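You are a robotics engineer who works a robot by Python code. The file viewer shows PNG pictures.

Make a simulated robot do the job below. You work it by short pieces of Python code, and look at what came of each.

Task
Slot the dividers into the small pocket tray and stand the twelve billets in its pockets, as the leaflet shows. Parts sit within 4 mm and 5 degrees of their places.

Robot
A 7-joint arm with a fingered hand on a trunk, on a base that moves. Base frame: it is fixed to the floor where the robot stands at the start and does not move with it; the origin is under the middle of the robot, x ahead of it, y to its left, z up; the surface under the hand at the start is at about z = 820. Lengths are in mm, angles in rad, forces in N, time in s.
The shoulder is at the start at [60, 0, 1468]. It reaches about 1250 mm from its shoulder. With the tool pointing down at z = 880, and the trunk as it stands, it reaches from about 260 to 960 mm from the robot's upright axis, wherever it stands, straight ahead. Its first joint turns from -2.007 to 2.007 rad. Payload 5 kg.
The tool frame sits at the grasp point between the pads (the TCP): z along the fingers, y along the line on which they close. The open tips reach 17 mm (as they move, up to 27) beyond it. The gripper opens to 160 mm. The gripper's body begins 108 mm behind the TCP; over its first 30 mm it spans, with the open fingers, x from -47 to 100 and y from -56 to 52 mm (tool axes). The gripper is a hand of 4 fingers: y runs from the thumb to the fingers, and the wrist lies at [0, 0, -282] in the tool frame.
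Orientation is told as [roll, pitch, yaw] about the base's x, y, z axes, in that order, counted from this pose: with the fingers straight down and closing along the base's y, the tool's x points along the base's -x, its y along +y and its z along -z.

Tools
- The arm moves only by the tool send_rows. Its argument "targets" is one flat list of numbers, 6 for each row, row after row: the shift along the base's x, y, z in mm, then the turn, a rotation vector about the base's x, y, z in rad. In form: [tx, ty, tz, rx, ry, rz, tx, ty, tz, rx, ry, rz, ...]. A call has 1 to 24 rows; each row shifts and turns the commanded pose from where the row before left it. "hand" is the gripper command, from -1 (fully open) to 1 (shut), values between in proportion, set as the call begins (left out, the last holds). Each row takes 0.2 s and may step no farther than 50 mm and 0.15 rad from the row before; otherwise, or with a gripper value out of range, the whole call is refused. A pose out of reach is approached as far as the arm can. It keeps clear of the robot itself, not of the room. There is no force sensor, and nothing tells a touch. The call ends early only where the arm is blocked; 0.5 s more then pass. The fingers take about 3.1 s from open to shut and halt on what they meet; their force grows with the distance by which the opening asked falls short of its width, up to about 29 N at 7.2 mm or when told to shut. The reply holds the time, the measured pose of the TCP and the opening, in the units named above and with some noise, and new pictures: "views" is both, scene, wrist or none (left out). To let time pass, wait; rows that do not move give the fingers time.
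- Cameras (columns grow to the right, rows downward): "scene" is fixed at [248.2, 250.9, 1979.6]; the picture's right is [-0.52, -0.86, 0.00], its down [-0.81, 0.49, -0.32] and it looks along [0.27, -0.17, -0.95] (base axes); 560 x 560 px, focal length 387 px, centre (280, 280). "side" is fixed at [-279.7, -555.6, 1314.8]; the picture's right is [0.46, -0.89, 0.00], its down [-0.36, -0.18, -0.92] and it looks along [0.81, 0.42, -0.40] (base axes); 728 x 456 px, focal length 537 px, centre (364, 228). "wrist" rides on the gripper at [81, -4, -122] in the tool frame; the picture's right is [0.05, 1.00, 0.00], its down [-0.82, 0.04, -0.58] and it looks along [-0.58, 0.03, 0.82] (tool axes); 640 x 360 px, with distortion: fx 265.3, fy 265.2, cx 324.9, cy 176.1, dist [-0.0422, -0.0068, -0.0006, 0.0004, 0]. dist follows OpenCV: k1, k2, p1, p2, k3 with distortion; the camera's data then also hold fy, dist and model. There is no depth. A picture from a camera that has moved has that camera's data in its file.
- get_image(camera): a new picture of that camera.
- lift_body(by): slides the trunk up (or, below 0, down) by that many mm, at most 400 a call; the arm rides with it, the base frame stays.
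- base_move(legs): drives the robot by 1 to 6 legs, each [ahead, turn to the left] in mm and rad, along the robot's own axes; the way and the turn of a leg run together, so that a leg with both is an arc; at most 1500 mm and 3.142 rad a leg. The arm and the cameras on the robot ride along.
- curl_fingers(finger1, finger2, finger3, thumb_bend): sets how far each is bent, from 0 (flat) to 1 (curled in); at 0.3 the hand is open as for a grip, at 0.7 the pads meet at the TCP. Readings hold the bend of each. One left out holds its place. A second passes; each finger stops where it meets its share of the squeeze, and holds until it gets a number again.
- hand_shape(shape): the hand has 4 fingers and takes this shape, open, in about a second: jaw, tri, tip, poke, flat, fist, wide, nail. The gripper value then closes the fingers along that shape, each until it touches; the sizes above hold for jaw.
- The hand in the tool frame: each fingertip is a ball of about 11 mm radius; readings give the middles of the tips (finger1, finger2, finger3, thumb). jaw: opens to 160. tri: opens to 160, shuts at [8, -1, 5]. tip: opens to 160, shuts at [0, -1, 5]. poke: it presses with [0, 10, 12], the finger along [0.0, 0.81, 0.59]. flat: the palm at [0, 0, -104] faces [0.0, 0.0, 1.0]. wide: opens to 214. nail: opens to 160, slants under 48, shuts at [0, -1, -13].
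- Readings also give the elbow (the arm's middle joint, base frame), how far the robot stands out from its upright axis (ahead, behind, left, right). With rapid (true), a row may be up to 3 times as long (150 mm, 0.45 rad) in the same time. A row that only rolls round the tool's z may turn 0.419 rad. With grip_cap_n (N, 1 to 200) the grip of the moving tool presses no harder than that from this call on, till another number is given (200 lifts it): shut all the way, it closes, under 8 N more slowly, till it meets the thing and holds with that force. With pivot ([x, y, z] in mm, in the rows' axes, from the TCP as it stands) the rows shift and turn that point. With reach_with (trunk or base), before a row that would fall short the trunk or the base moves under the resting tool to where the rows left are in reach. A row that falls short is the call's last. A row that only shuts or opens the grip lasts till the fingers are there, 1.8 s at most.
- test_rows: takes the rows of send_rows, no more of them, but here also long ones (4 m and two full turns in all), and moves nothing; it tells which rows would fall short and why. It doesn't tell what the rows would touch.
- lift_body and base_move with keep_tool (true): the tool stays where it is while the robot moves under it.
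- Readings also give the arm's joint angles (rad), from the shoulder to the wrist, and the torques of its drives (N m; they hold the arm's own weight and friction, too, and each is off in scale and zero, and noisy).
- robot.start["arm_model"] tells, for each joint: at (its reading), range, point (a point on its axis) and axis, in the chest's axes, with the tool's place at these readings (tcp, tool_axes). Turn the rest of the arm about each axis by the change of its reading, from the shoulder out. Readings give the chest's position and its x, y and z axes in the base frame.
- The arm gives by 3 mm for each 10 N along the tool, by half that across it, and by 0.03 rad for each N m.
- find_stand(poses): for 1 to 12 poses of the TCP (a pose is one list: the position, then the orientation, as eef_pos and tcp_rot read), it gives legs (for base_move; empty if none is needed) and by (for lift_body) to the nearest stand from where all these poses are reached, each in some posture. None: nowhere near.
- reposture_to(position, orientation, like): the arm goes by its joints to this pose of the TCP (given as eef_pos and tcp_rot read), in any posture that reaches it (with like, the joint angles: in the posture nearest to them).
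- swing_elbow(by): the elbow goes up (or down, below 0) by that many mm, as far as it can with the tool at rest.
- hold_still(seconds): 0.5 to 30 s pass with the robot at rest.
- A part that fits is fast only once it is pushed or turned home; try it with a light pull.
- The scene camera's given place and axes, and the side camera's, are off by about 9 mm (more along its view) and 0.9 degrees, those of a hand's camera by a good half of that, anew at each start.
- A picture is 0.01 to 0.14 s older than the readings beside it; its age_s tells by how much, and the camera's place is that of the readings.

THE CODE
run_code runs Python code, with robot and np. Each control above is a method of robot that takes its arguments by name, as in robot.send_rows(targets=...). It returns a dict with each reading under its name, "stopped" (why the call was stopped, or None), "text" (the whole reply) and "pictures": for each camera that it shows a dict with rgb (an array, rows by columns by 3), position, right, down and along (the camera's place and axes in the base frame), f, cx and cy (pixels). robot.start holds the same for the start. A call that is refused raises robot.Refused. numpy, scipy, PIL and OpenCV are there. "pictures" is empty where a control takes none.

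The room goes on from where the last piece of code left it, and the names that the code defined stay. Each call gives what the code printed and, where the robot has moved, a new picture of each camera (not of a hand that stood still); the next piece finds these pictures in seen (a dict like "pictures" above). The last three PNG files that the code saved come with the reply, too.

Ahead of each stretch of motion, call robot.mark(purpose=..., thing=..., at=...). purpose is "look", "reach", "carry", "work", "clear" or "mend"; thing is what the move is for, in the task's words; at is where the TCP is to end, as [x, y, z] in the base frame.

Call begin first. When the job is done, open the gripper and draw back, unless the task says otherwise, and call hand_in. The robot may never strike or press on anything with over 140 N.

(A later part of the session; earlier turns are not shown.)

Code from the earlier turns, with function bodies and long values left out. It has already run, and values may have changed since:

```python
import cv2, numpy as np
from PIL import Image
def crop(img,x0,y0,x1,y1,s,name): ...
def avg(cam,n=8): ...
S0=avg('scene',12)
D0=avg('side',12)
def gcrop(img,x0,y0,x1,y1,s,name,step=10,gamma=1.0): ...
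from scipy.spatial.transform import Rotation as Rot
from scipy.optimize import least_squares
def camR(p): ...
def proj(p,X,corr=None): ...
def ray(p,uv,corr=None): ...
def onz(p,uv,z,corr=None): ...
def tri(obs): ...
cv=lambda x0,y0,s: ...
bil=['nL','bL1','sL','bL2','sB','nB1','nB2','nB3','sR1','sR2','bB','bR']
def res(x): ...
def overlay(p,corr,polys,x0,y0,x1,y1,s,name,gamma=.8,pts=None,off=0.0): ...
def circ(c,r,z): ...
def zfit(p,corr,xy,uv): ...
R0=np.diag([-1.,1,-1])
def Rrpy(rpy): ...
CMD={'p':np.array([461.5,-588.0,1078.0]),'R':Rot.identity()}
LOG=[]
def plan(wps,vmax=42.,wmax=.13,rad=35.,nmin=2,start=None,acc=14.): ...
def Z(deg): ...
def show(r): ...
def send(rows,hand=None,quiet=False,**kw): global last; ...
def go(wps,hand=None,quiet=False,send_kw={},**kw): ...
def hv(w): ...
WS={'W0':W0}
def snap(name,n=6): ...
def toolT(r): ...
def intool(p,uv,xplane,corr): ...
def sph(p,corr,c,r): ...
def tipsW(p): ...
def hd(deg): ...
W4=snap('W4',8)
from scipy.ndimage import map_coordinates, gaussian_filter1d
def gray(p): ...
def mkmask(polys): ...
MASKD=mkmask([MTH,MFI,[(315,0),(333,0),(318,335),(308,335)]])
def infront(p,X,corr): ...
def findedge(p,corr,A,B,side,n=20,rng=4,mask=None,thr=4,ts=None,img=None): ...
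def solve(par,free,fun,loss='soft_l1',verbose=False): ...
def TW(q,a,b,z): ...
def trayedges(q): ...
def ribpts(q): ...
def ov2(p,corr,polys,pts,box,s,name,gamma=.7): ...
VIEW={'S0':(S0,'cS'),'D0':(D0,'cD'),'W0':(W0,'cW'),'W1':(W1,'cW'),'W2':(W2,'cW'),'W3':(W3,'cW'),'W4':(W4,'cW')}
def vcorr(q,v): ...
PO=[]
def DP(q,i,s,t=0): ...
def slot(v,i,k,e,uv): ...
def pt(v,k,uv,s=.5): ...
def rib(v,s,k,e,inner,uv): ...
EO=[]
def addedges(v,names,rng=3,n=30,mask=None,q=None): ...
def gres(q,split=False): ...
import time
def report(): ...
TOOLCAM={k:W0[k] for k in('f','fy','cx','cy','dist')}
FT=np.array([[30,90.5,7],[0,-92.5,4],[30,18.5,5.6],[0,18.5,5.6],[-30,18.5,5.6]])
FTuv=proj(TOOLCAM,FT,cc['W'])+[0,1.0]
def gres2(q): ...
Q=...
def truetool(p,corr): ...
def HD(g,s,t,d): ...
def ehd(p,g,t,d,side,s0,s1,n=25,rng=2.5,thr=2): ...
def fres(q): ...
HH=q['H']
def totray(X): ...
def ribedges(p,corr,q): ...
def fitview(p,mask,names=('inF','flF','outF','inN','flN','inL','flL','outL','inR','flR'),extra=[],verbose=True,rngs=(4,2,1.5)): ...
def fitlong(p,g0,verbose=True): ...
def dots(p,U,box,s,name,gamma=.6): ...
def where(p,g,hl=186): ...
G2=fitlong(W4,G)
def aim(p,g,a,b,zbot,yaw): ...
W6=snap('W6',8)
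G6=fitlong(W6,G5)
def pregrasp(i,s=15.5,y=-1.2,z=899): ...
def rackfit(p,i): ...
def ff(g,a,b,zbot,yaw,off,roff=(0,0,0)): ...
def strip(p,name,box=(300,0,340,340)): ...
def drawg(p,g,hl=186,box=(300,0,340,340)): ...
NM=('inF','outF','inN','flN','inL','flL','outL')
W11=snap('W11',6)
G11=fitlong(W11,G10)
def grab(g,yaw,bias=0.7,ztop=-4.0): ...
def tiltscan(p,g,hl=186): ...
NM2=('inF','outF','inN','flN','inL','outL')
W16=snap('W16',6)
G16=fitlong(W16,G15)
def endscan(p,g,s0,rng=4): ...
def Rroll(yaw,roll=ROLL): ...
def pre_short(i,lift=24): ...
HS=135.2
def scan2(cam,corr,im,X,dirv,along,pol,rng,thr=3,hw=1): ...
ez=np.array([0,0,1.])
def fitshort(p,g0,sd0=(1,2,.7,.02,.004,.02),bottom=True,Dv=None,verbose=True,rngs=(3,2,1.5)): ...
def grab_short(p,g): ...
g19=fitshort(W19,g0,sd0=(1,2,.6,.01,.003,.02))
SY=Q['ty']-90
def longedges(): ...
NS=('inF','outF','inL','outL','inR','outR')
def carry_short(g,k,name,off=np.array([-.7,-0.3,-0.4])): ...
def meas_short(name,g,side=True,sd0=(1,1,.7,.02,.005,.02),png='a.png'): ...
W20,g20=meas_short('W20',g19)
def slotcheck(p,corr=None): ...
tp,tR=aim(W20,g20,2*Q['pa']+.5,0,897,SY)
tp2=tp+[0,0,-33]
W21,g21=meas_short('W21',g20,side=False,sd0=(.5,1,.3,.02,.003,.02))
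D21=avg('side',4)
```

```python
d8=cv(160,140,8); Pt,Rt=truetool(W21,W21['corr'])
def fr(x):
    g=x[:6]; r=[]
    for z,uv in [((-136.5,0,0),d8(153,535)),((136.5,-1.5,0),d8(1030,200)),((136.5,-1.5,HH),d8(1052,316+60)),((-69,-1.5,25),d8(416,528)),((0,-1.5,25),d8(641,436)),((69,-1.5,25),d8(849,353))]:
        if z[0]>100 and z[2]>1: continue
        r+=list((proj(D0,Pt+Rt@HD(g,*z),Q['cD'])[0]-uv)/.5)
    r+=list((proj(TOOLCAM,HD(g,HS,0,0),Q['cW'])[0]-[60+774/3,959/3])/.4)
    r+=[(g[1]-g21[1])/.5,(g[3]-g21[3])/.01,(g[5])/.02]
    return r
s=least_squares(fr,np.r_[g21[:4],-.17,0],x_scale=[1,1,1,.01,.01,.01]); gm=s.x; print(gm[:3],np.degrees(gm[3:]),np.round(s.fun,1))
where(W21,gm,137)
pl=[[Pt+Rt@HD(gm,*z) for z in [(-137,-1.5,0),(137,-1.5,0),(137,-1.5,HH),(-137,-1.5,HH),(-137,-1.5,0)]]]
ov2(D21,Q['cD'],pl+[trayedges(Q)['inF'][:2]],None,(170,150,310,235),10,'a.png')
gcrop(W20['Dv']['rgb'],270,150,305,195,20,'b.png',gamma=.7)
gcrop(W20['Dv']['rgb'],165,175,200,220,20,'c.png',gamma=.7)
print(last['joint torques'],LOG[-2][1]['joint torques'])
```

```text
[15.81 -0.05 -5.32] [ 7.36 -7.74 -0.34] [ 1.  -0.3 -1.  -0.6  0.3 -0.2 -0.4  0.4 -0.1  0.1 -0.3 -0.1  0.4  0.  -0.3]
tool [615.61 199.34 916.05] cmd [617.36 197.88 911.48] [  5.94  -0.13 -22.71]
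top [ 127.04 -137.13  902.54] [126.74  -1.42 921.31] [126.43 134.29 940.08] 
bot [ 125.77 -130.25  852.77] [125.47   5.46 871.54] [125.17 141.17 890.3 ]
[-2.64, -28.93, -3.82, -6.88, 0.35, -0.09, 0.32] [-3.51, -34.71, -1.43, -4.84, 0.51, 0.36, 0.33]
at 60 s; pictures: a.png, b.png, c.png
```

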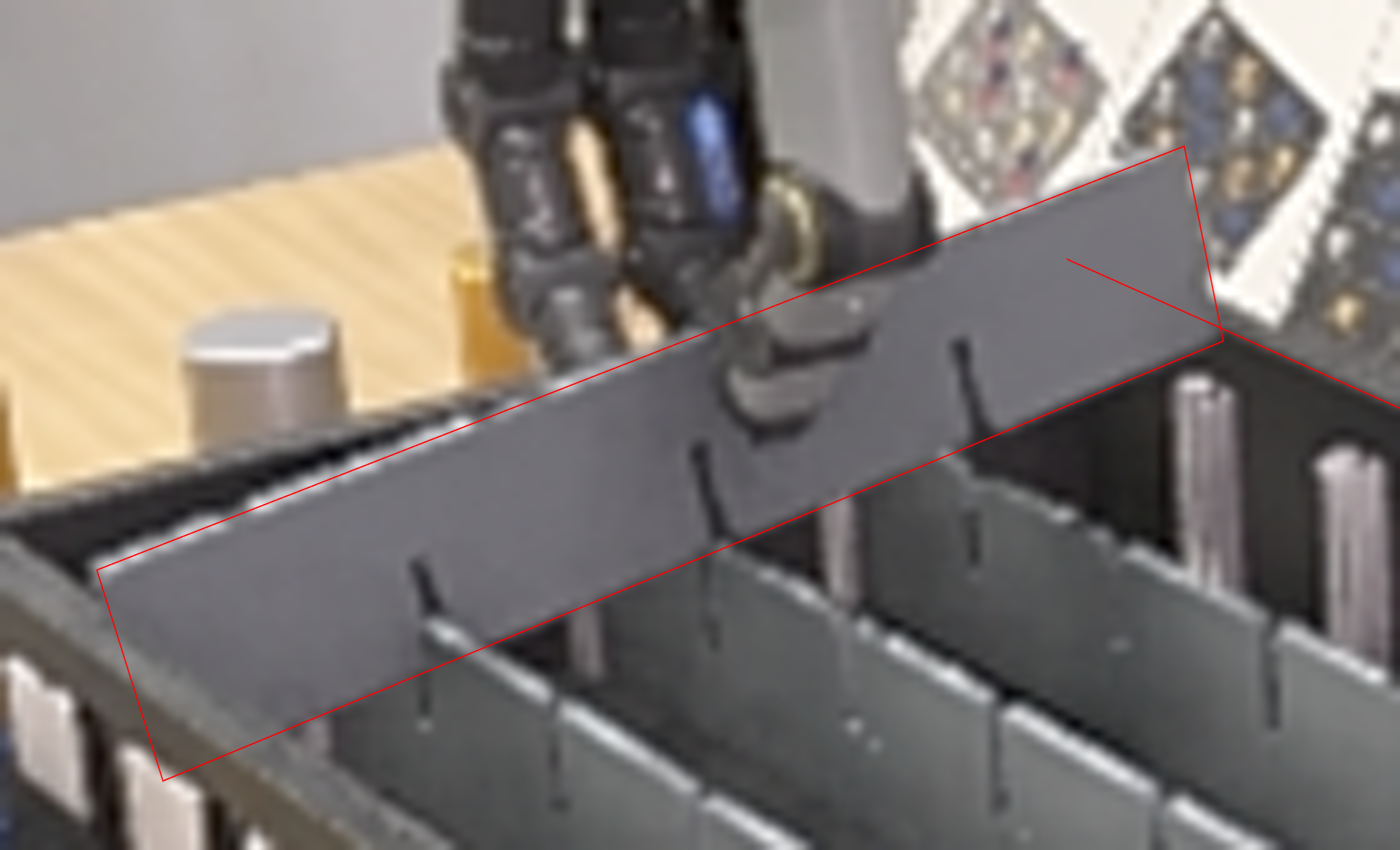

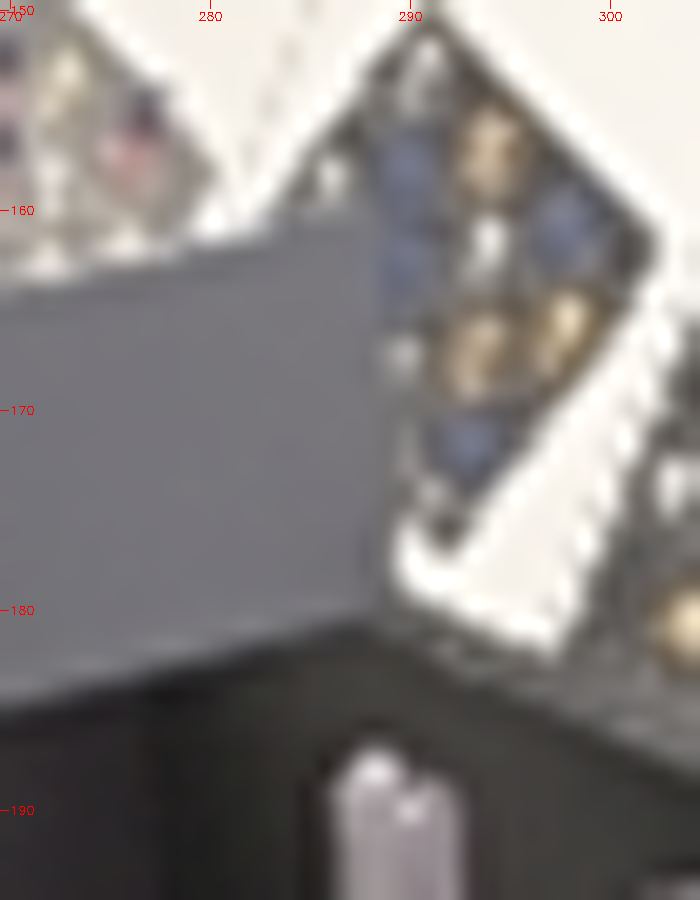

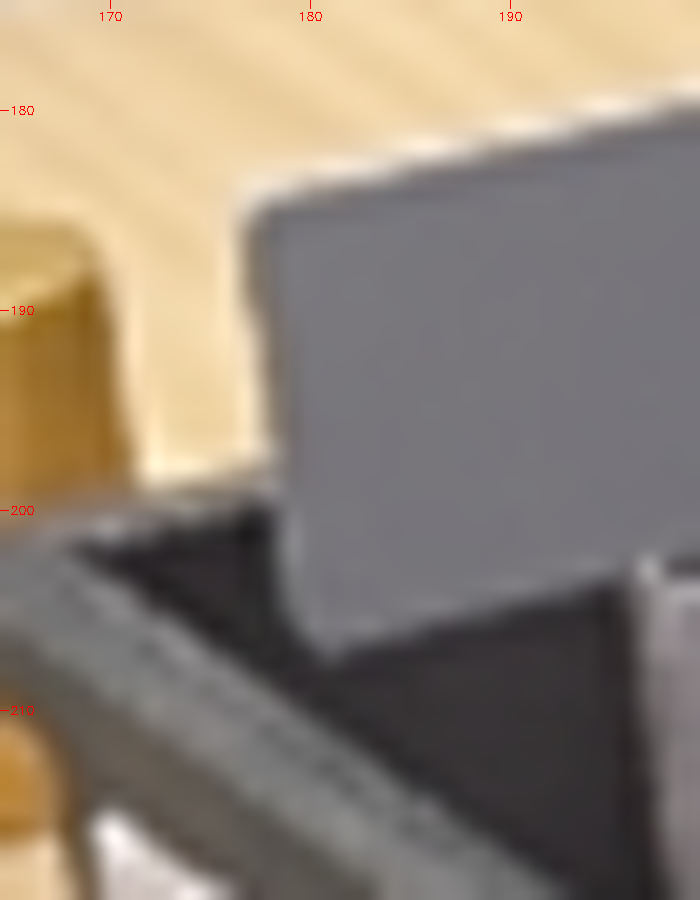

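```python
Qold=dict(Q)
TV={'W4':('inF','flF','outF','inN','flN','inL','flL','outL'),'W5':('inF','flF','outF','inN','flN','inL','flL','outL'),'W6':('inF','flF','outF','inN','flN','inL','flL','outL'),'W7':('inF','flF','outF','inN','flN','inL','flL','outL'),
'W10':NM,'W11':NM,'W12':NM,'W15':NM2,'W16':NM2,'W17':NM2,'W20':NS+('flL',),'W21':NS+('flL',)}
Q.update(lb=np.zeros(3),la=np.array([1.3,.1,.3]),zt=Q['zf']+HH,df=0.,dk=0.)
def allgeo(q,cam):
    """edge list as functions of q; keys"""
    E={k:(*v,50) for k,v in trayedges(q).items()}
    A,Bn=hd(q['ty']); B=-Bn; pa=q['L']/3; pb=q['Wd']/2
    for k in(-1,0,1):
        for j in range(-3,3):
            for e in(-1,1): E[('lt',k,j,e)]=(TW(q,j*pa+8,k*pb+1.5*e+q['lb'][k+1],q['zt']),TW(q,(j+1)*pa-8,k*pb+1.5*e+q['lb'][k+1],q['zt']),-e*B,4)
        for j in range(-2,3):
            for e in(-1,1):
                a=j*pa+e*q['ms']+q['la'][k+1]; E[('ls',k,j,e)]=(TW(q,a,k*pb+q['lb'][k+1]-.2,q['zt']),TW(q,a,k*pb+q['lb'][k+1]+.2,q['zt']),e*A,1)
    G_=[((k*pa,s*q['Wd']),(1,0),(0,-s)) for s in(1,-1) for k in range(-2,3)]+[((s*q['L'],k*pb),(0,1),(-s,0)) for s in(1,-1) for k in(-1,0,1)]
    for gi,(c,e,n) in enumerate(G_):
        c=np.array(c);e=np.array(e);n=np.array(n); mid=c+n*q['ribd']/2
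        for ci,z in enumerate([c+e*q['ribm']*i+n*q['ribd']*j for i in(-1,1) for j in(0,1)]):
            a_=TW(q,*z,842.); E[('rib',gi,ci)]=(a_,TW(q,*z,870.),(TW(q,*mid,842.)-a_)*.2,5)
    return E
def ribkeys(p):
    E=allgeo(Q,None); out=[]; c=p['position'][:2]
    for gi in range(16):
        cs=[E[('rib',gi,ci)][0][:2]-c for ci in range(4)]; v=np.mean(cs,0); an=[np.arctan2(v[0]*z[1]-v[1]*z[0],v@z) for z in cs]
        out+=[('rib',gi,int(np.argmin(an))),('rib',gi,int(np.argmax(an)))]
    return out
present={'W10':[1],'W11':[1],'W12':[1],'W15':[0,1],'W16':[0,1],'W17':[0,1],'W20':[-1,0,1],'W21':[-1,0,1]}
EO2={}
E=allgeo(Q,None)
for v,nm in TV.items():
    p=WS[v]; VIEW[v]=(p,'cW'); Q['d'+v]=p['corr']-Q['cW']
    ks=list(nm)+ribkeys(p)+[k for k in E if k[0] in('lt','ls') and k[1] in present.get(v,[])]
    o=[]
    for k in ks:
        f=findedge(p,p['corr'],*E[k][:3],n=E[k][3],rng=2,mask=MASKD,thr=6)
        if f: o.append((k,*f))
    EO2[v]=o
EO[:]=[e for e in EO if e[0]!='W4']
def camq(p,q):
    if 'dist' not in p: return p
    pp={k:p[k] for k in('position','right','down','along','cx','cy')}; pp['f']=265.3+q['df']; pp['fy']=265.2+q['df']; pp['dist']=np.array([-0.0422+q['dk'],-0.0068,-0.0006,0.0004,0]); return pp
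def gres3(q,split=False):
    q=dict(q); q['pa']=q['L']/3; q['pb']=q['Wd']/2
    r=[];cr={v:vcorr(q,v) for v in VIEW}; cm={v:camq(VIEW[v][0],q) for v in VIEW}
    E=allgeo(q,None); sp={}
    for v,o in EO2.items():
        X=np.concatenate([E[k][0]+np.outer(ts,E[k][1]-E[k][0]) for k,ts,_,_ in o]); U=np.concatenate([z[2] for z in o]); N=np.concatenate([z[3] for z in o])
        r.append(((proj(cm[v],X,cr[v])-U)*N).sum(1)/.5); sp[v]=r[-1]
    if split: return sp
    for v in VIEW:
        o=[x for x in PO if x[0]==v]
        if o: r.append(((proj(cm[v],[x[1](q) for x in o],cr[v])-[x[2] for x in o])/np.array([x[3] for x in o])[:,None]).ravel())
    for v,nm,ts,uv,nr in EO:
        A,B=E[nm][:2]; r.append(((proj(cm[v],A+np.outer(ts,B-A),cr[v])-uv)*nr).sum(1)/.6)
    for c,s in(('cS',1),('cD',1),('cW',.55)): r+=[q[c][:3]/(np.array([5,5,9])*s),q[c][3:]/(.009*s)]
    for v in VIEW:
        if 'd'+v in q: r.append(q['d'+v]/[.7,.7,.7,.0015,.0015,.0015])
    z=np.array([q['X'+k][2] for k in bil]); r.append((z-z.mean())/.3)
    r+=[((proj(camq(TOOLCAM,q),FT,q['cW'])-FTuv)/2.0).ravel(),[q['df']/1.5,q['dk']/.005],q['lb']/.8,q['la']/1.5]
    return np.concatenate(r)
t0=time.time()
free=[k for k in Q if k not in('pa','pb')]
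Qn,sd,s=solve(Q,free,gres3,loss='cauchy'); print(time.time()-t0,np.sqrt(np.mean(s.fun**2)))
for k in free:
    if k[0]!='X' and k[:3]!='div': print(k,np.round(Qn[k]*(np.r_[1,1,1,57.3,57.3,57.3] if np.size(Q[k])==6 else 1),3),'+-',np.round(sd[k]*(np.r_[1,1,1,57.3,57.3,57.3] if np.size(Q[k])==6 else 1),2) if k[:2]!='dW' else '')
```

```text
23.159950256347656 0.50478356192684
cS [-10.27   1.62   9.17  -0.07  -0.01  -0.06] +- [3.48 3.27 1.9  0.16 0.17 0.08]
cD [ 4.32 -0.75 -0.8  -0.28  0.15  0.14] +- [1.79 1.52 1.71 0.06 0.09 0.06]
cW [ 2.83 -1.28 -2.44  0.53  0.03  0.5 ] +- [0.38 0.53 0.91 0.04 0.06 0.07]
tx 552.918 +- 0.39
tyy 87.592 +- 0.39
ty 67.503 +- 0.08
L 187.604 +- 0.32
Wd 137.515 +- 0.24
zf 825.035 +- 1.07
zr 895.664 +- 1.02
rw 11.476 +- 0.04
zrib 878.601 +- 1.04
mouth 5.631 +- 0.1
ribd 7.688 +- 0.08
dW0 [ 0.05  0.37 -0.04 -0.04 -0.01  0.02] +- 
dW1 [ 0.55 -0.15 -0.22  0.01 -0.04 -0.04] +- 
dW2 [-0.38  0.01  0.54 -0.    0.01  0.  ] +- 
dW3 [-0.49  0.74 -0.95  0.03  0.01  0.01] +- 
dW4 [ 0.17 -0.43  1.55  0.04 -0.08  0.03] +- 
zl 876.606 +- 1.09
zs 877.133 +- 1.16
hl 185.032 +- 0.56
hs 135.557 +- 0.39
ms 4.196 +- 0.04
ribm 6.31 +- 0.03
lb [-0.04  0.79  0.82] +- [0.19 0.07 0.09]
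la [-0.    0.21  0.36] +- [1.5  0.1  0.08]
zt 874.699 +- 1.03
df -0.997 +- 0.3
dk -0.001 +- 0.0
dW5 [ 0.23  0.52 -0.3  -0.05 -0.13  0.02] +- 
dW6 [ 1.2  -1.55 -0.96  0.03 -0.01 -0.  ] +- 
dW7 [ 0.47 -0.55  0.45  0.07 -0.07 -0.01] +- 
dW10 [ 0.27 -0.58 -0.14 -0.06 -0.02  0.04] +- 
dW11 [-0.35  0.79 -0.62  0.04 -0.04  0.02] +- 
dW12 [ 0.28  0.64 -0.59  0.13  0.03 -0.06] +- 
dW15 [-0.26 -0.55 -0.34 -0.04  0.07 -0.06] +- 
dW16 [ 0.17  0.1   0.44 -0.12  0.08  0.01] +- 
dW17 [-0.67  0.22  0.03  0.04  0.13  0.04] +- 
dW20 [ 1.06 -0.17  1.07 -0.01  0.08  0.1 ] +- 
dW21 [ 0.37 -0.14  1.07 -0.03  0.23 -0.1 ] +-
at 60 s; pictures: none, as the robot has not moved
```

```python
Q=dict(Qn); Q['pa']=Q['L']/3; Q['pb']=Q['Wd']/2; HH=49.8; SY=Q['ty']-90
def fixcam(p):
    p['f']=265.3+Q['df']; p['fy']=265.2+Q['df']; p['dist']=np.array([-0.0422+Q['dk'],-0.0068,-0.0006,0.0004,0])
for v,p in WS.items():
    fixcam(p)
    if 'd'+v in Q: p['corr']=Q['cW']+Q['d'+v]
fixcam(TOOLCAM)
def snap(name,n=6):
    p=avg('wrist',n); fixcam(p); WS[name]=p; p['read']=last; p['cmd']=dict(CMD); return p
def longedges():
    E=allgeo(Q,None); return [E[k] for k in E if k[0]=='lt' and k[1]>=0]
NS=('inF','outF','inL','outL','inR','outR','flL','flR')
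for p,g_ in((W4,G2),(W6,G6),(W11,G11),(W16,G16)):
    g_=fitlong(p,g_,False); print(g_[:3],endscan(p,g_,184)[0],totray(truetool(p,p['corr'])[0]+truetool(p,p['corr'])[1]@HD(g_,0,0,HH)))
g20b=fitshort(W20,g20,Dv=W20['Dv']); Pt20,Rt20=where(W20,g20b,136.5)
Pt,Rt=truetool(W21,W21['corr']); gm=least_squares(fr,gm,x_scale=[1,1,1,.01,.01,.01]).x; print(gm[:3],np.degrees(gm[3:])); where(W21,gm,136.5)
tp,tR=ff(gm,2*Q['pa']+.3,0,901.5,SY,Pt20-W20['cmd']['p']); print(tp,tR.as_euler('xyz',degrees=True),totray(tp)-totray(CMD['p']))
```

```text
[15.44  1.06 -3.81] 185.5 [[ -1.96  65.95 912.36]]
[15.44  0.97 -3.48] 184.75 [[  0.34  69.77 862.74]]
[16.87  0.29 -1.01] 183.5 [[ -0.18   0.13 866.44]]
[15.87  0.2  -4.13] 185.25 [[  1.57 -69.1  866.09]]
short n 55 30 g [15.92  0.3  -4.3 ] [ 6.66  0.05 -0.16] end True -0.14 side [-0.1 -0.  -0.2  0.3  0.  -0.1 -0.   0.  -0.5 -0.6  0.1 -0.  -0.  -0.5  0.3 -0.1  0.3 -0.1 -0.1 -0.1 -0.1  0.3  0.3  0.   0.3 -1.3 -0.1 -1.4  0.6  0.1]
tool [616.91 198.33 946.69] cmd [618.28 199.13 947.97] [  5.48   0.05 -22.38]
top [ 125.97 -135.66  951.25] [126.65   0.84 951.01] [127.33 137.34 950.77] 
bot [ 124.95 -135.74  901.46] [125.63   0.76 901.22] [126.3  137.25 900.98]
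[17.28  0.01 -5.39] [ 7.36 -7.83 -0.9 ]
tool [614.65 197.44 916.86] cmd [617.36 197.88 911.48] [  6.03   0.29 -22.59]
top [ 123.41 -137.55  904.32] [124.58  -2.25 922.31] [125.75 133.06 940.3 ] 
bot [ 122.27 -130.98  854.97] [123.43   4.32 872.96] [124.6  139.63 890.94]
[617.61 198.47 944.92] [  7.35   7.87 -22.9 ] [[ 0.65  0.01 33.44]]
at 60 s; pictures: none, as the robot has not moved
```

```python
robot.mark(purpose='mend',thing='short divider 1',at=list(tp))
tR=Rot.from_rotvec([0,0,np.radians(.2)])*tR
dR=(tR*CMD['R'].inv()).as_rotvec()
w1=(CMD['p']+[0,0,10],Rot.from_rotvec(dR*.12)*CMD['R'],6)
r=go([w1,(tp,tR)],acc=4,vmax=9,wmax=.035)
W22,g22=meas_short('W22',gm,sd0=(2,1,1.5,.02,.02,.02))
```

```text
t 61.3 pos [617.1, 196.8, 944.5] cmd [617.61 198.47 944.92] rpy [7.39, 7.85, -22.69] cmd [7.35, 7.87, -22.7] w 0.0 stop None
view fit n 157 med|e| 0.1 d [-0.52 -1.3   0.12] [-0.04  0.12 -0.12]
short n 50 27 g [17.9   1.21 -4.36] [ 8.19 -8.29 -0.27] end True 0.17 side [-0.1 -0.2 -0.1 -0.1 -0.1  0.3 -0.1  0.   0.4 -0.7 -0.1  0.2  0.   0.5  0.5  0.1  0.3  0.1  0.   0.   0.3  0.1 -0.3  0.1 -1.   0.4 -0.6]
tool [616.79 196.82 944.38] cmd [617.61 198.47 944.92] [  7.46   7.68 -22.41]
top [ 126.27 -135.92  949.8 ] [125.96   0.07 951.21] [125.65 136.07 952.63] 
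bot [ 125.61 -135.4   900.  ] [125.3    0.59 901.42] [124.99 136.58 902.84]
at 61 s; pictures: scene, wrist, side, a.png, b.png
```

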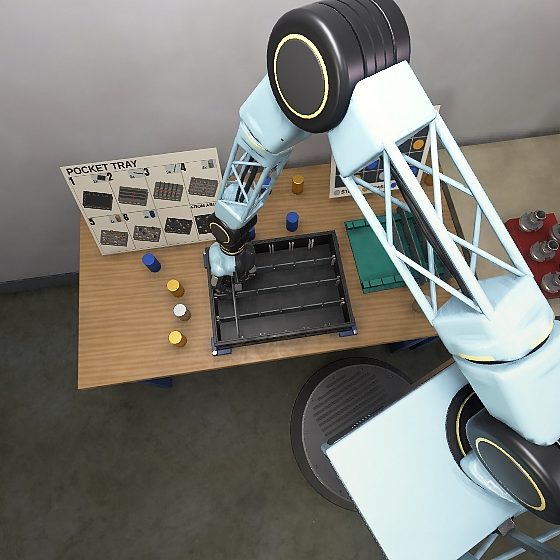

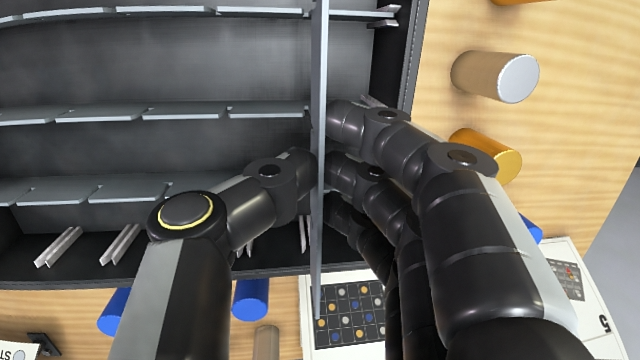

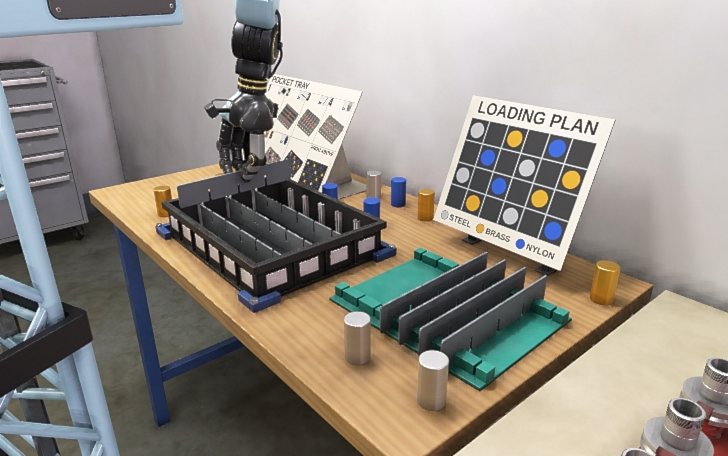

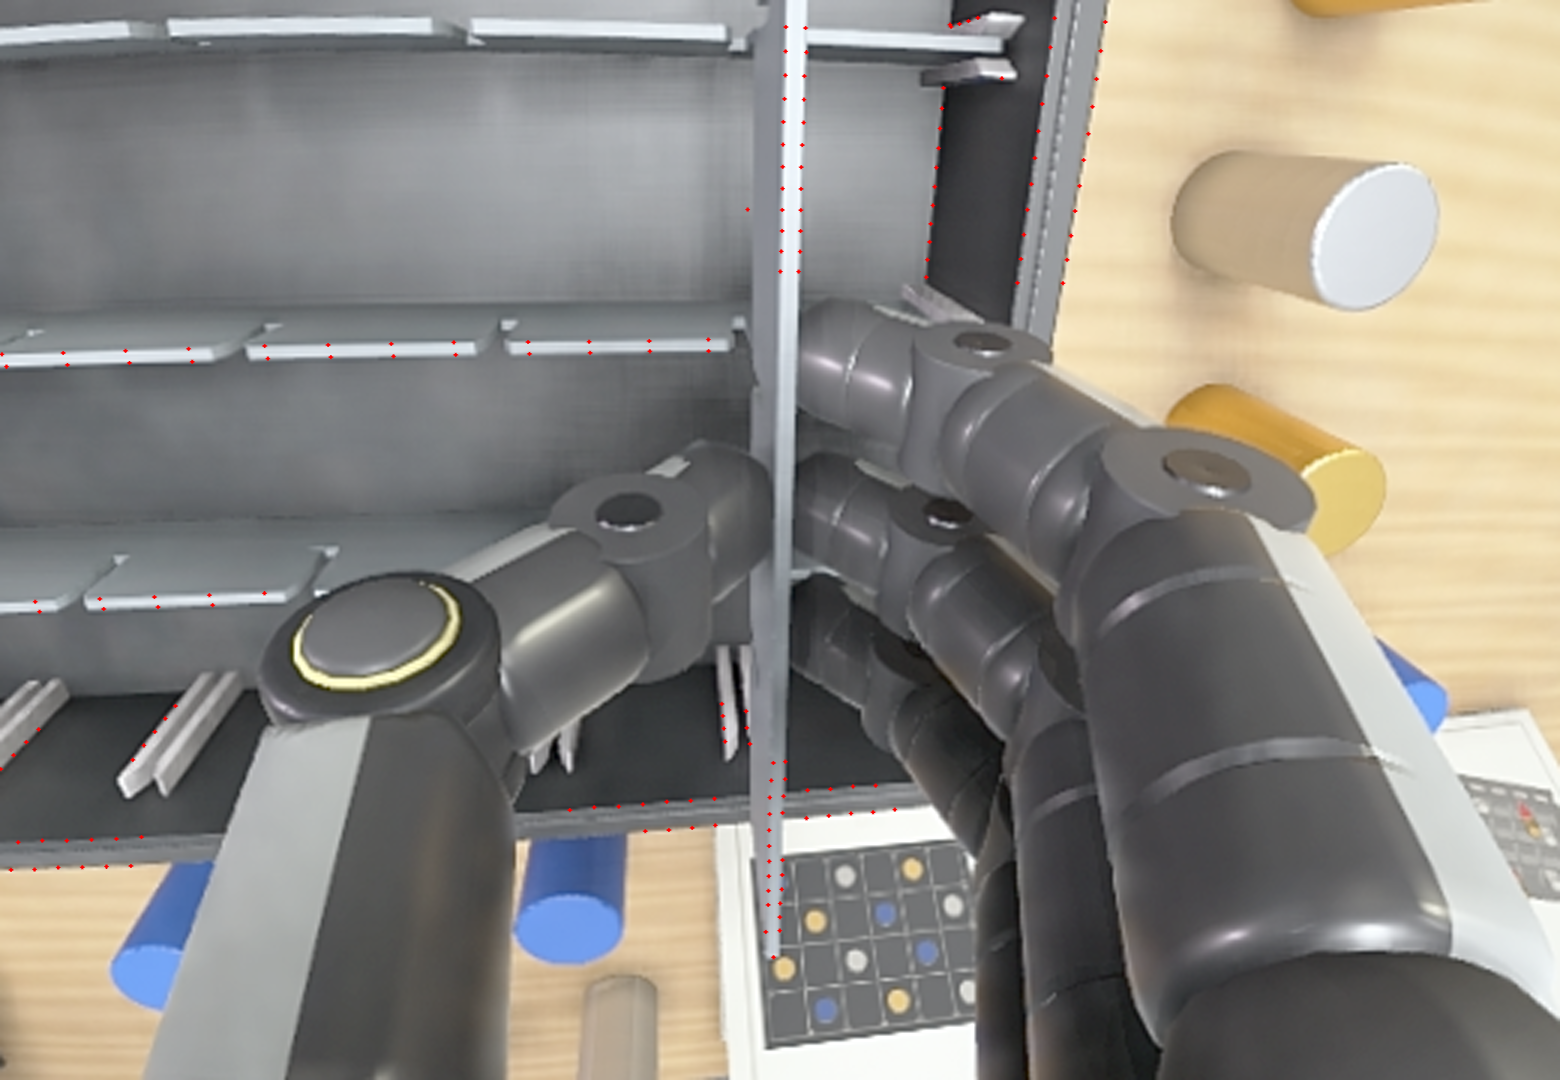

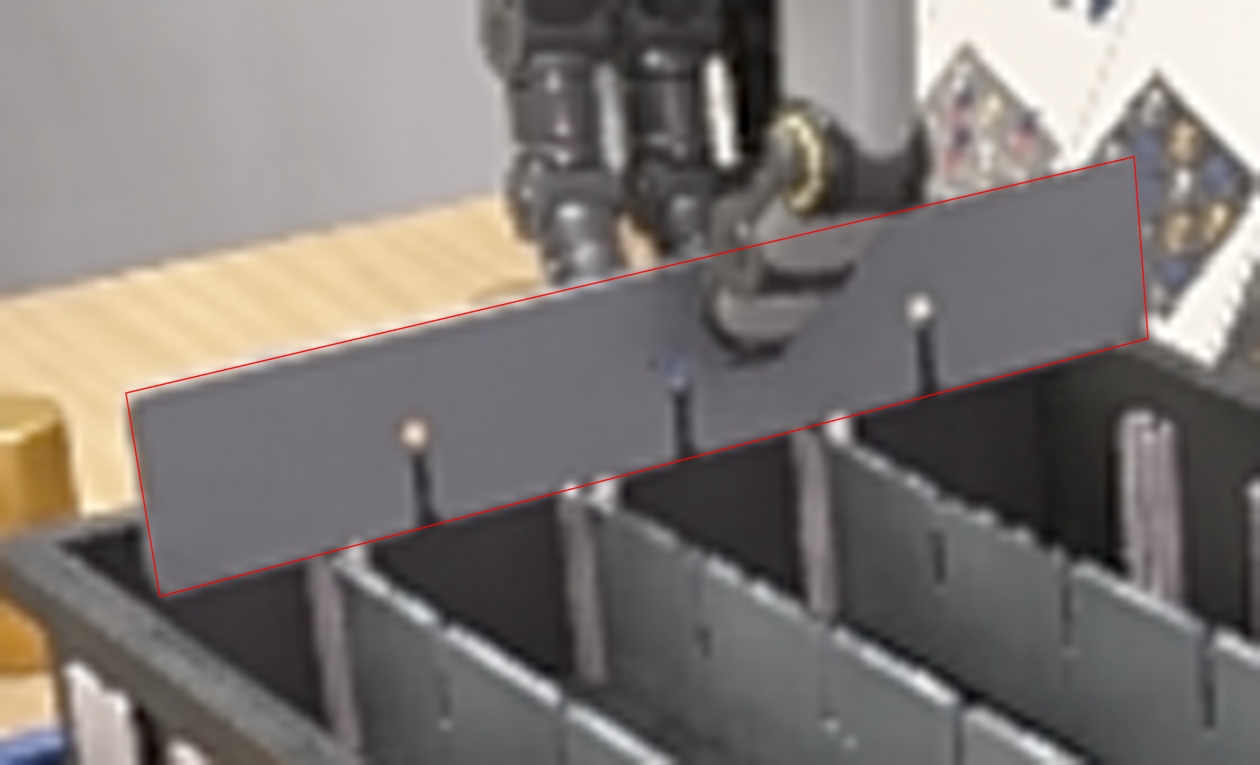

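```python
def valley(cam,corr,im,X,dirv,along,rng=2.5,hw=2.5):
    u=proj(cam,[X,X+dirv,X+along],corr); tg=u[2]-u[0]; tg/=np.linalg.norm(tg); nr=np.array([-tg[1],tg[0]]); k=(u[1]-u[0])@nr; nr*=np.sign(k)
    ss=np.arange(-rng-1,rng+1.01,.1); qq=u[0]+ss[:,None,None]*nr+np.arange(-hw,hw+.1,.5)[None,:,None]*tg-.5
    pr=gaussian_filter1d(map_coordinates(im,[qq[...,1],qq[...,0]],order=3).mean(1),4.); j=10+np.argmin(pr[10:-10])
    return ss[j]/abs(k),max(pr[0],pr[-1])-pr[j]
def sidecheck(p,g,Dv,k):
    Pt,Rt=truetool(p,p['corr']); A,Bn=hd(Q['ty'])
    print('own slots ds',[np.round(valley(D0,Q['cD'],gray(Dv),Pt+Rt@HD(g,j*Q['pb'],0,39),Rt@(HD(g,1,0,0)-HD(g,0,0,0)),Rt@(HD(g,0,0,1)-HD(g,0,0,0))),1).tolist() for j in(-1,0,1)])
    for r_ in(-1,0,1): print('long slots as db',r_,[np.round(valley(D0,Q['cD'],gray(Dv),TW(Q,j*Q['pa']+Q['la'][r_+1],r_*Q['pb']+Q['lb'][r_+1],Q['zt']-13),-Bn,ez),1).tolist() for j in range(2,-1,-1)])
sidecheck(W22,g22,W22['Dv'],2); sidecheck(W20,g20b,W20['Dv'],2)
pts=[HD(g22,j*Q['pb']+e*z[0],-1.5,z[1]) for j in(-1,0,1) for e in(-1,1) for z in((4.2,HH),(2.3,HH-3),(2.3,HH/2))]
pc=dict(TOOLCAM); pc['rgb']=W22['rgb']
A=overlay(pc,Q['cW'],[],300,0,335,40,16,None,gamma=.6,pts=pts); A0=overlay(pc,Q['cW'],[],300,0,335,40,16,None,gamma=.6)
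B=overlay(pc,Q['cW'],[],300,105,335,145,16,None,gamma=.6,pts=pts); B0=overlay(pc,Q['cW'],[],300,105,335,145,16,None,gamma=.6)
Image.fromarray(np.vstack([np.hstack([A0,A]),np.hstack([B0,B])])).save('a.png')
S22=avg('scene',6); Pt,Rt=truetool(W22,W22['corr'])
ov2(S22,Q['cS'],[trayedges(Q)['inN'][:2]],[Pt+Rt@HD(g22,-136.5,t,0) for t in(-6,6)],(220,315,260,355),20,'b.png')
```

```text
own slots ds [[0.2, 50.6], [1.0, 49.8], [1.6, 50.6]]
long slots as db -1 [[-5.8, 28.4], [-1.1, 28.4], [-0.9, 20.3]]
long slots as db 0 [[-6.2, 27.0], [-0.7, 2.4], [-0.7, 32.3]]
long slots as db 1 [[-0.3, 27.9], [0.0, 20.7], [0.3, 34.6]]
own slots ds [[-0.2, 51.1], [-0.2, 37.9], [0.0, 35.1]]
long slots as db -1 [[-2.8, 44.0], [-2.7, 35.3], [-1.8, 41.6]]
long slots as db 0 [[-1.5, 26.1], [-1.0, 23.4], [-1.2, 41.3]]
long slots as db 1 [[-1.3, 26.9], [-1.0, 28.2], [-1.3, 11.8]]
at 61 s; pictures: a.png, b.png
```

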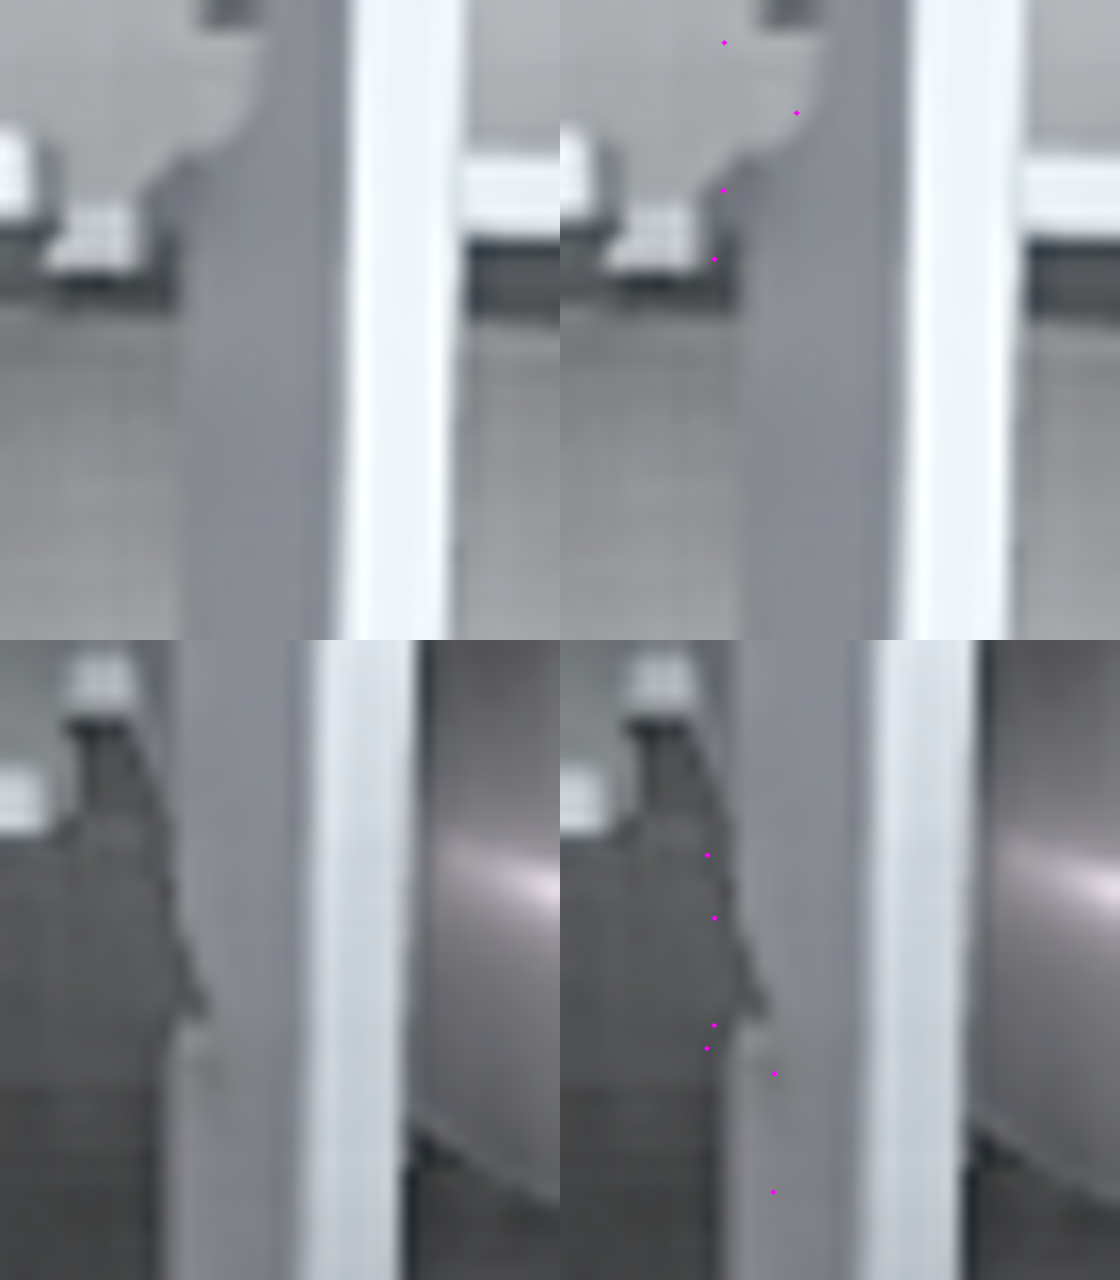

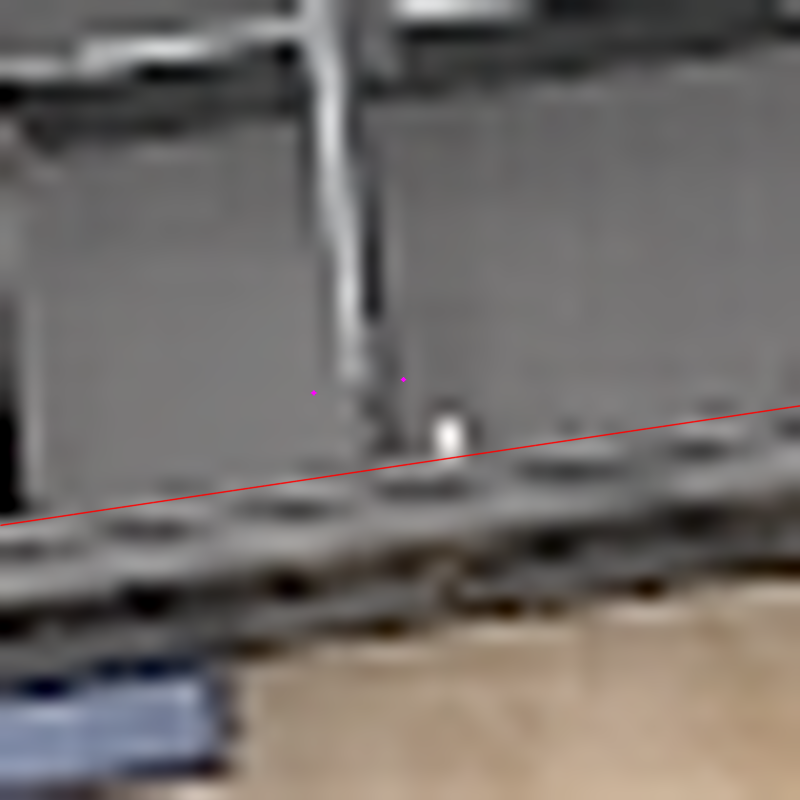

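```python
def shift(a,b,box):
    x0,y0,x1,y1=box; A=gray(a)[y0:y1,x0:x1].astype(np.float32); B=gray(b)[y0:y1,x0:x1].astype(np.float32)
    M=np.eye(2,3,dtype=np.float32); cc_,M=cv2.findTransformECC(A,B,M,cv2.MOTION_TRANSLATION,(3,100,1e-6),None,3); return M[:,2],cc_
def trayshift(Dv,verbose=True):
    J=[];y=[]
    for box,X in [((262,264,322,292),TW(Q,-Q['L']-4,-70,860)),((325,238,378,266),TW(Q,-Q['L']-4,70,860)),((168,215,207,255),TW(Q,100,-Q['Wd']-4,860)),((208,243,256,288),TW(Q,-100,-Q['Wd']-4,860))]:
        d,c=shift(D0,Dv,box); A,Bn=hd(Q['ty']); u=proj(D0,[X,X+A,X-Bn],Q['cD']); ab=np.linalg.solve((u[1:]-u[0]).T,d)
        if verbose: print(d,round(c,3),'ab',ab)
        y.append(ab)
    return np.median(y,0)
print(trayshift(W20['Dv'])); print(trayshift(W22['Dv']))
print(shift(S0,S22,(300,310,362,340)),shift(S0,S22,(225,330,300,350)))
```

```text
[-0.    0.14] 0.97 ab [-0.44 -0.29]
[-0.    0.36] 0.931 ab [-1.21 -1.  ]
[-0.03 -0.02] 0.986 ab [0.16 0.01]
[0.02 0.03] 0.974 ab [-0.12 -0.02]
[-0.28 -0.16]
[ 0.16 -0.1 ] 0.964 ab [0.15 0.43]
[0.24 0.26] 0.927 ab [-1.17 -0.37]
[ 0.48 -0.21] 0.973 ab [0.36 1.21]
[ 0.25 -0.16] 0.965 ab [0.26 0.64]
[0.2  0.53]
(array([-0.25, -0.32], dtype=float32), 0.9155899657623634) (array([-0.75, -0.34], dtype=float32), 0.9296113255520431)
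at 61 s; pictures: none, as the robot has not moved
```

```python
A,Bn=hd(Q['ty']); c=np.array([Q['tx'],Q['tyy'],0])+A*.3-Bn*.9; Q['tx'],Q['tyy']=c[:2]; Q['ty']-=.16; SY=Q['ty']-90
def longcheck(p):
    E=allgeo(Q,None); out=[]
    for k in(-1,0,1):
        v=[]
        for key in E:
            if key[0]=='lt' and key[1]==k:
                f=findedge(p,p['corr'],*E[key][:3],n=4,rng=3,mask=MASKD,thr=6)
                if f:
                    T=totray(onz(p,f[1],Q['zt'],p['corr'])); v+=[(key[3],t[0],t[1]-k*Q['pb']-1.5*key[3]) for t in T]
        v=np.array(v)
        out.append(None if len(v)<6 else (np.round([np.median(v[v[:,0]==e,2]) for e in(-1,1) if (v[:,0]==e).any()],2).tolist(),len(v)))
    print('long b',out)
fitview(W22,MASKD,names=NS); longcheck(W22); where(W22,g22,136.5)
fitview(W22,MASKD,names=NS,extra=longedges()); longcheck(W22)
g_=g22.copy(); g_[3]=np.radians(7.3); g22b=fitshort(W22,g_,sd0=(2,1,1.5,.005,.02,.02),Dv=W22['Dv']); where(W22,g22b,136.5); sidecheck(W22,g22b,W22['Dv'],2); slotcheck(W22)
pts=[HD(g22b,j*Q['pb']+e*z[0],-1.5,z[1]) for j in(-1,0,1) for e in(-1,1) for z in((4.2,HH),(2.3,HH-3),(2.3,HH/2))]
A=overlay(pc,Q['cW'],[],300,0,335,40,16,None,gamma=.6,pts=pts)
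B=overlay(pc,Q['cW'],[],300,105,335,145,16,None,gamma=.6,pts=pts)
Image.fromarray(np.hstack([A,B])).save('a.png')
```

```text
view fit n 113 med|e| 0.08 d [-0.21  0.01  0.7 ] [-0.01  0.06  0.03]
long b [([0.17, 0.08], 30), ([0.83, 0.91], 28), ([0.76, 1.06], 16)]
tool [618.11 196.48 944.46] cmd [617.61 198.47 944.92] [  7.47   7.73 -22.56]
top [ 126.18 -136.31  949.99] [125.89   0.18 951.3 ] [125.6  136.67 952.61] 
bot [ 125.53 -135.84  900.2 ] [125.24   0.66 901.51] [124.94 137.15 902.82]
view fit n 156 med|e| 0.1 d [-0.19 -0.24  0.67] [-0.06  0.06  0.02]
long b [([0.1, 0.01], 30), ([0.74, 0.81], 28), ([0.7, 1.0], 16)]
short n 61 28 g [18.29  1.21 -3.94] [ 7.1  -8.52 -0.31] end True 0.01 side [-0.1 -0.1 -0.   0.  -0.1  0.2 -0.1 -0.   0.3 -0.4 -0.1  0.1 -0.1  0.4  0.4  0.   0.2 -0.1 -0.1 -0.1  0.1  0.3 -0.  -1.2  0.3 -0.8  0.6 -0.4]
tool [618.   196.56 944.43] cmd [617.61 198.47 944.92] [  7.47   7.69 -22.56]
top [ 126.38 -136.88  948.93] [125.98  -0.4  950.91] [125.58 136.09 952.88] 
bot [ 126.67 -136.16  899.14] [126.27   0.32 901.11] [125.87 136.81 903.09]
own slots ds [[-0.2, 50.5], [0.5, 49.6], [1.0, 49.1]]
long slots as db -1 [[-5.8, 36.8], [-1.8, 38.6], [-1.5, 24.5]]
long slots as db 0 [[-6.2, 29.7], [-1.5, 4.2], [-1.4, 34.7]]
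long slots as db 1 [[-1.3, 29.1], [-1.0, 23.3], [-0.8, 37.2]]
row -1 [(-1, 1, 0.6), (0, -1, 0.6), (0, 1, 0.4), (1, -1, 0.4), (1, 1, 0.5), (2, -1, 0.2)]
row 0 [(-1, -1, 0.6), (-1, 1, 0.2), (0, -1, 0.3), (0, 1, 0.2), (1, -1, -0.0), (1, 1, -1.0), (2, -1, 0.2)]
row 1 [(-2, -1, 0.3), (-2, 1, 0.1), (-1, -1, 0.6), (-1, 1, 0.3)]
at 61 s; pictures: a.png
```

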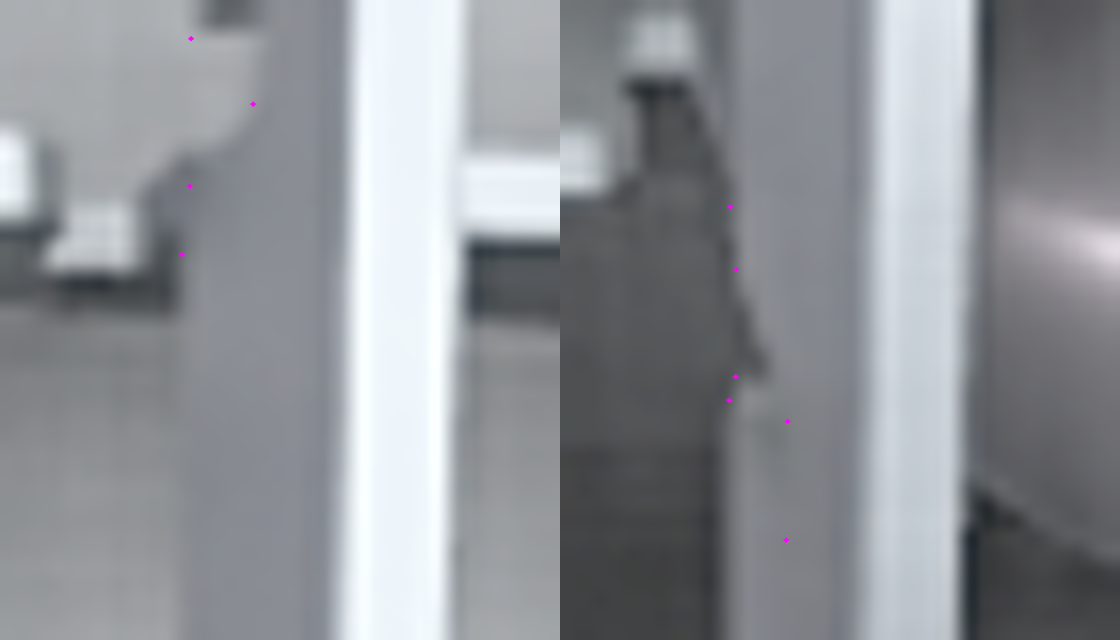

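```python
def aim2(p,g,a,b,zbot,yaw,pitch=0.):
    Pt,Rt=truetool(p,p['corr'])
    Rd=Z(yaw).as_matrix()@R0@Rot.from_rotvec([0,-np.radians(pitch),0]).as_matrix(); Rn=Rd@Rot.from_rotvec(g[3:]).as_matrix().T
    Pn=TW(Q,a,b,zbot)-Rn@HD(g,0,0,HH)
    return p['cmd']['p']+Pn-Pt, Rot.from_matrix(Rn@Rt.T)*p['cmd']['R']
def rows_through(ps):
    rows=[];P_,R_=CMD['p'],CMD['R']
    for tp,tR in ps: rows.append(np.r_[tp-P_,(tR*R_.inv()).as_rotvec()]); P_,R_=tp,tR
    return np.array(rows)
ENTRY=[(.9,899.5,1.4),(.9,897,1.5),(.5,894.5,1.5),(-.5,892,1.5),(-.6,889,1.3),(-.4,885,.8),(0,880.5,.2),(.2,876,0),(.3,872,0),(.3,868,0),(.3,865,0)]
def enter(p,g,k,da=.3,**kw):
    return send(rows_through([aim2(p,g,k*Q['pa']+da,b,z,SY,pt_) for b,z,pt_ in ENTRY]),**kw)
enter(W22,g22b,2)
W23,g23=meas_short('W23',g22b,side=False,sd0=(.5,1,.3,.01,.01,.02))
D23=avg('side',4); gcrop(D23['rgb'],160,140,320,250,8,'b.png',gamma=.7)
```

```text
t 63.9 pos [616.5, 196.5, 907.1] cmd [617.94 197.69 908.56] rpy [6.93, 8.65, -22.75] cmd [7.0, 8.7, -22.58] w 0.0 stop None
view fit n 146 med|e| 0.09 d [-0.28  0.94  0.4 ] [-0.    0.02  0.05]
short n 64 0 g [18.29  1.18 -3.93] [ 7.16 -8.51 -0.21] end False 0.02 side 
tool [618.55 196.24 907.35] cmd [617.94 197.69 908.56] [  7.06   8.58 -22.66]
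top [ 126.64 -135.67  914.27] [125.93   0.33 914.08] [125.21 136.33 913.89] 
bot [ 126.53 -135.73  864.47] [125.81   0.26 864.28] [125.1  136.26 864.09]
at 64 s; pictures: scene, wrist, side, a.png, b.png
```

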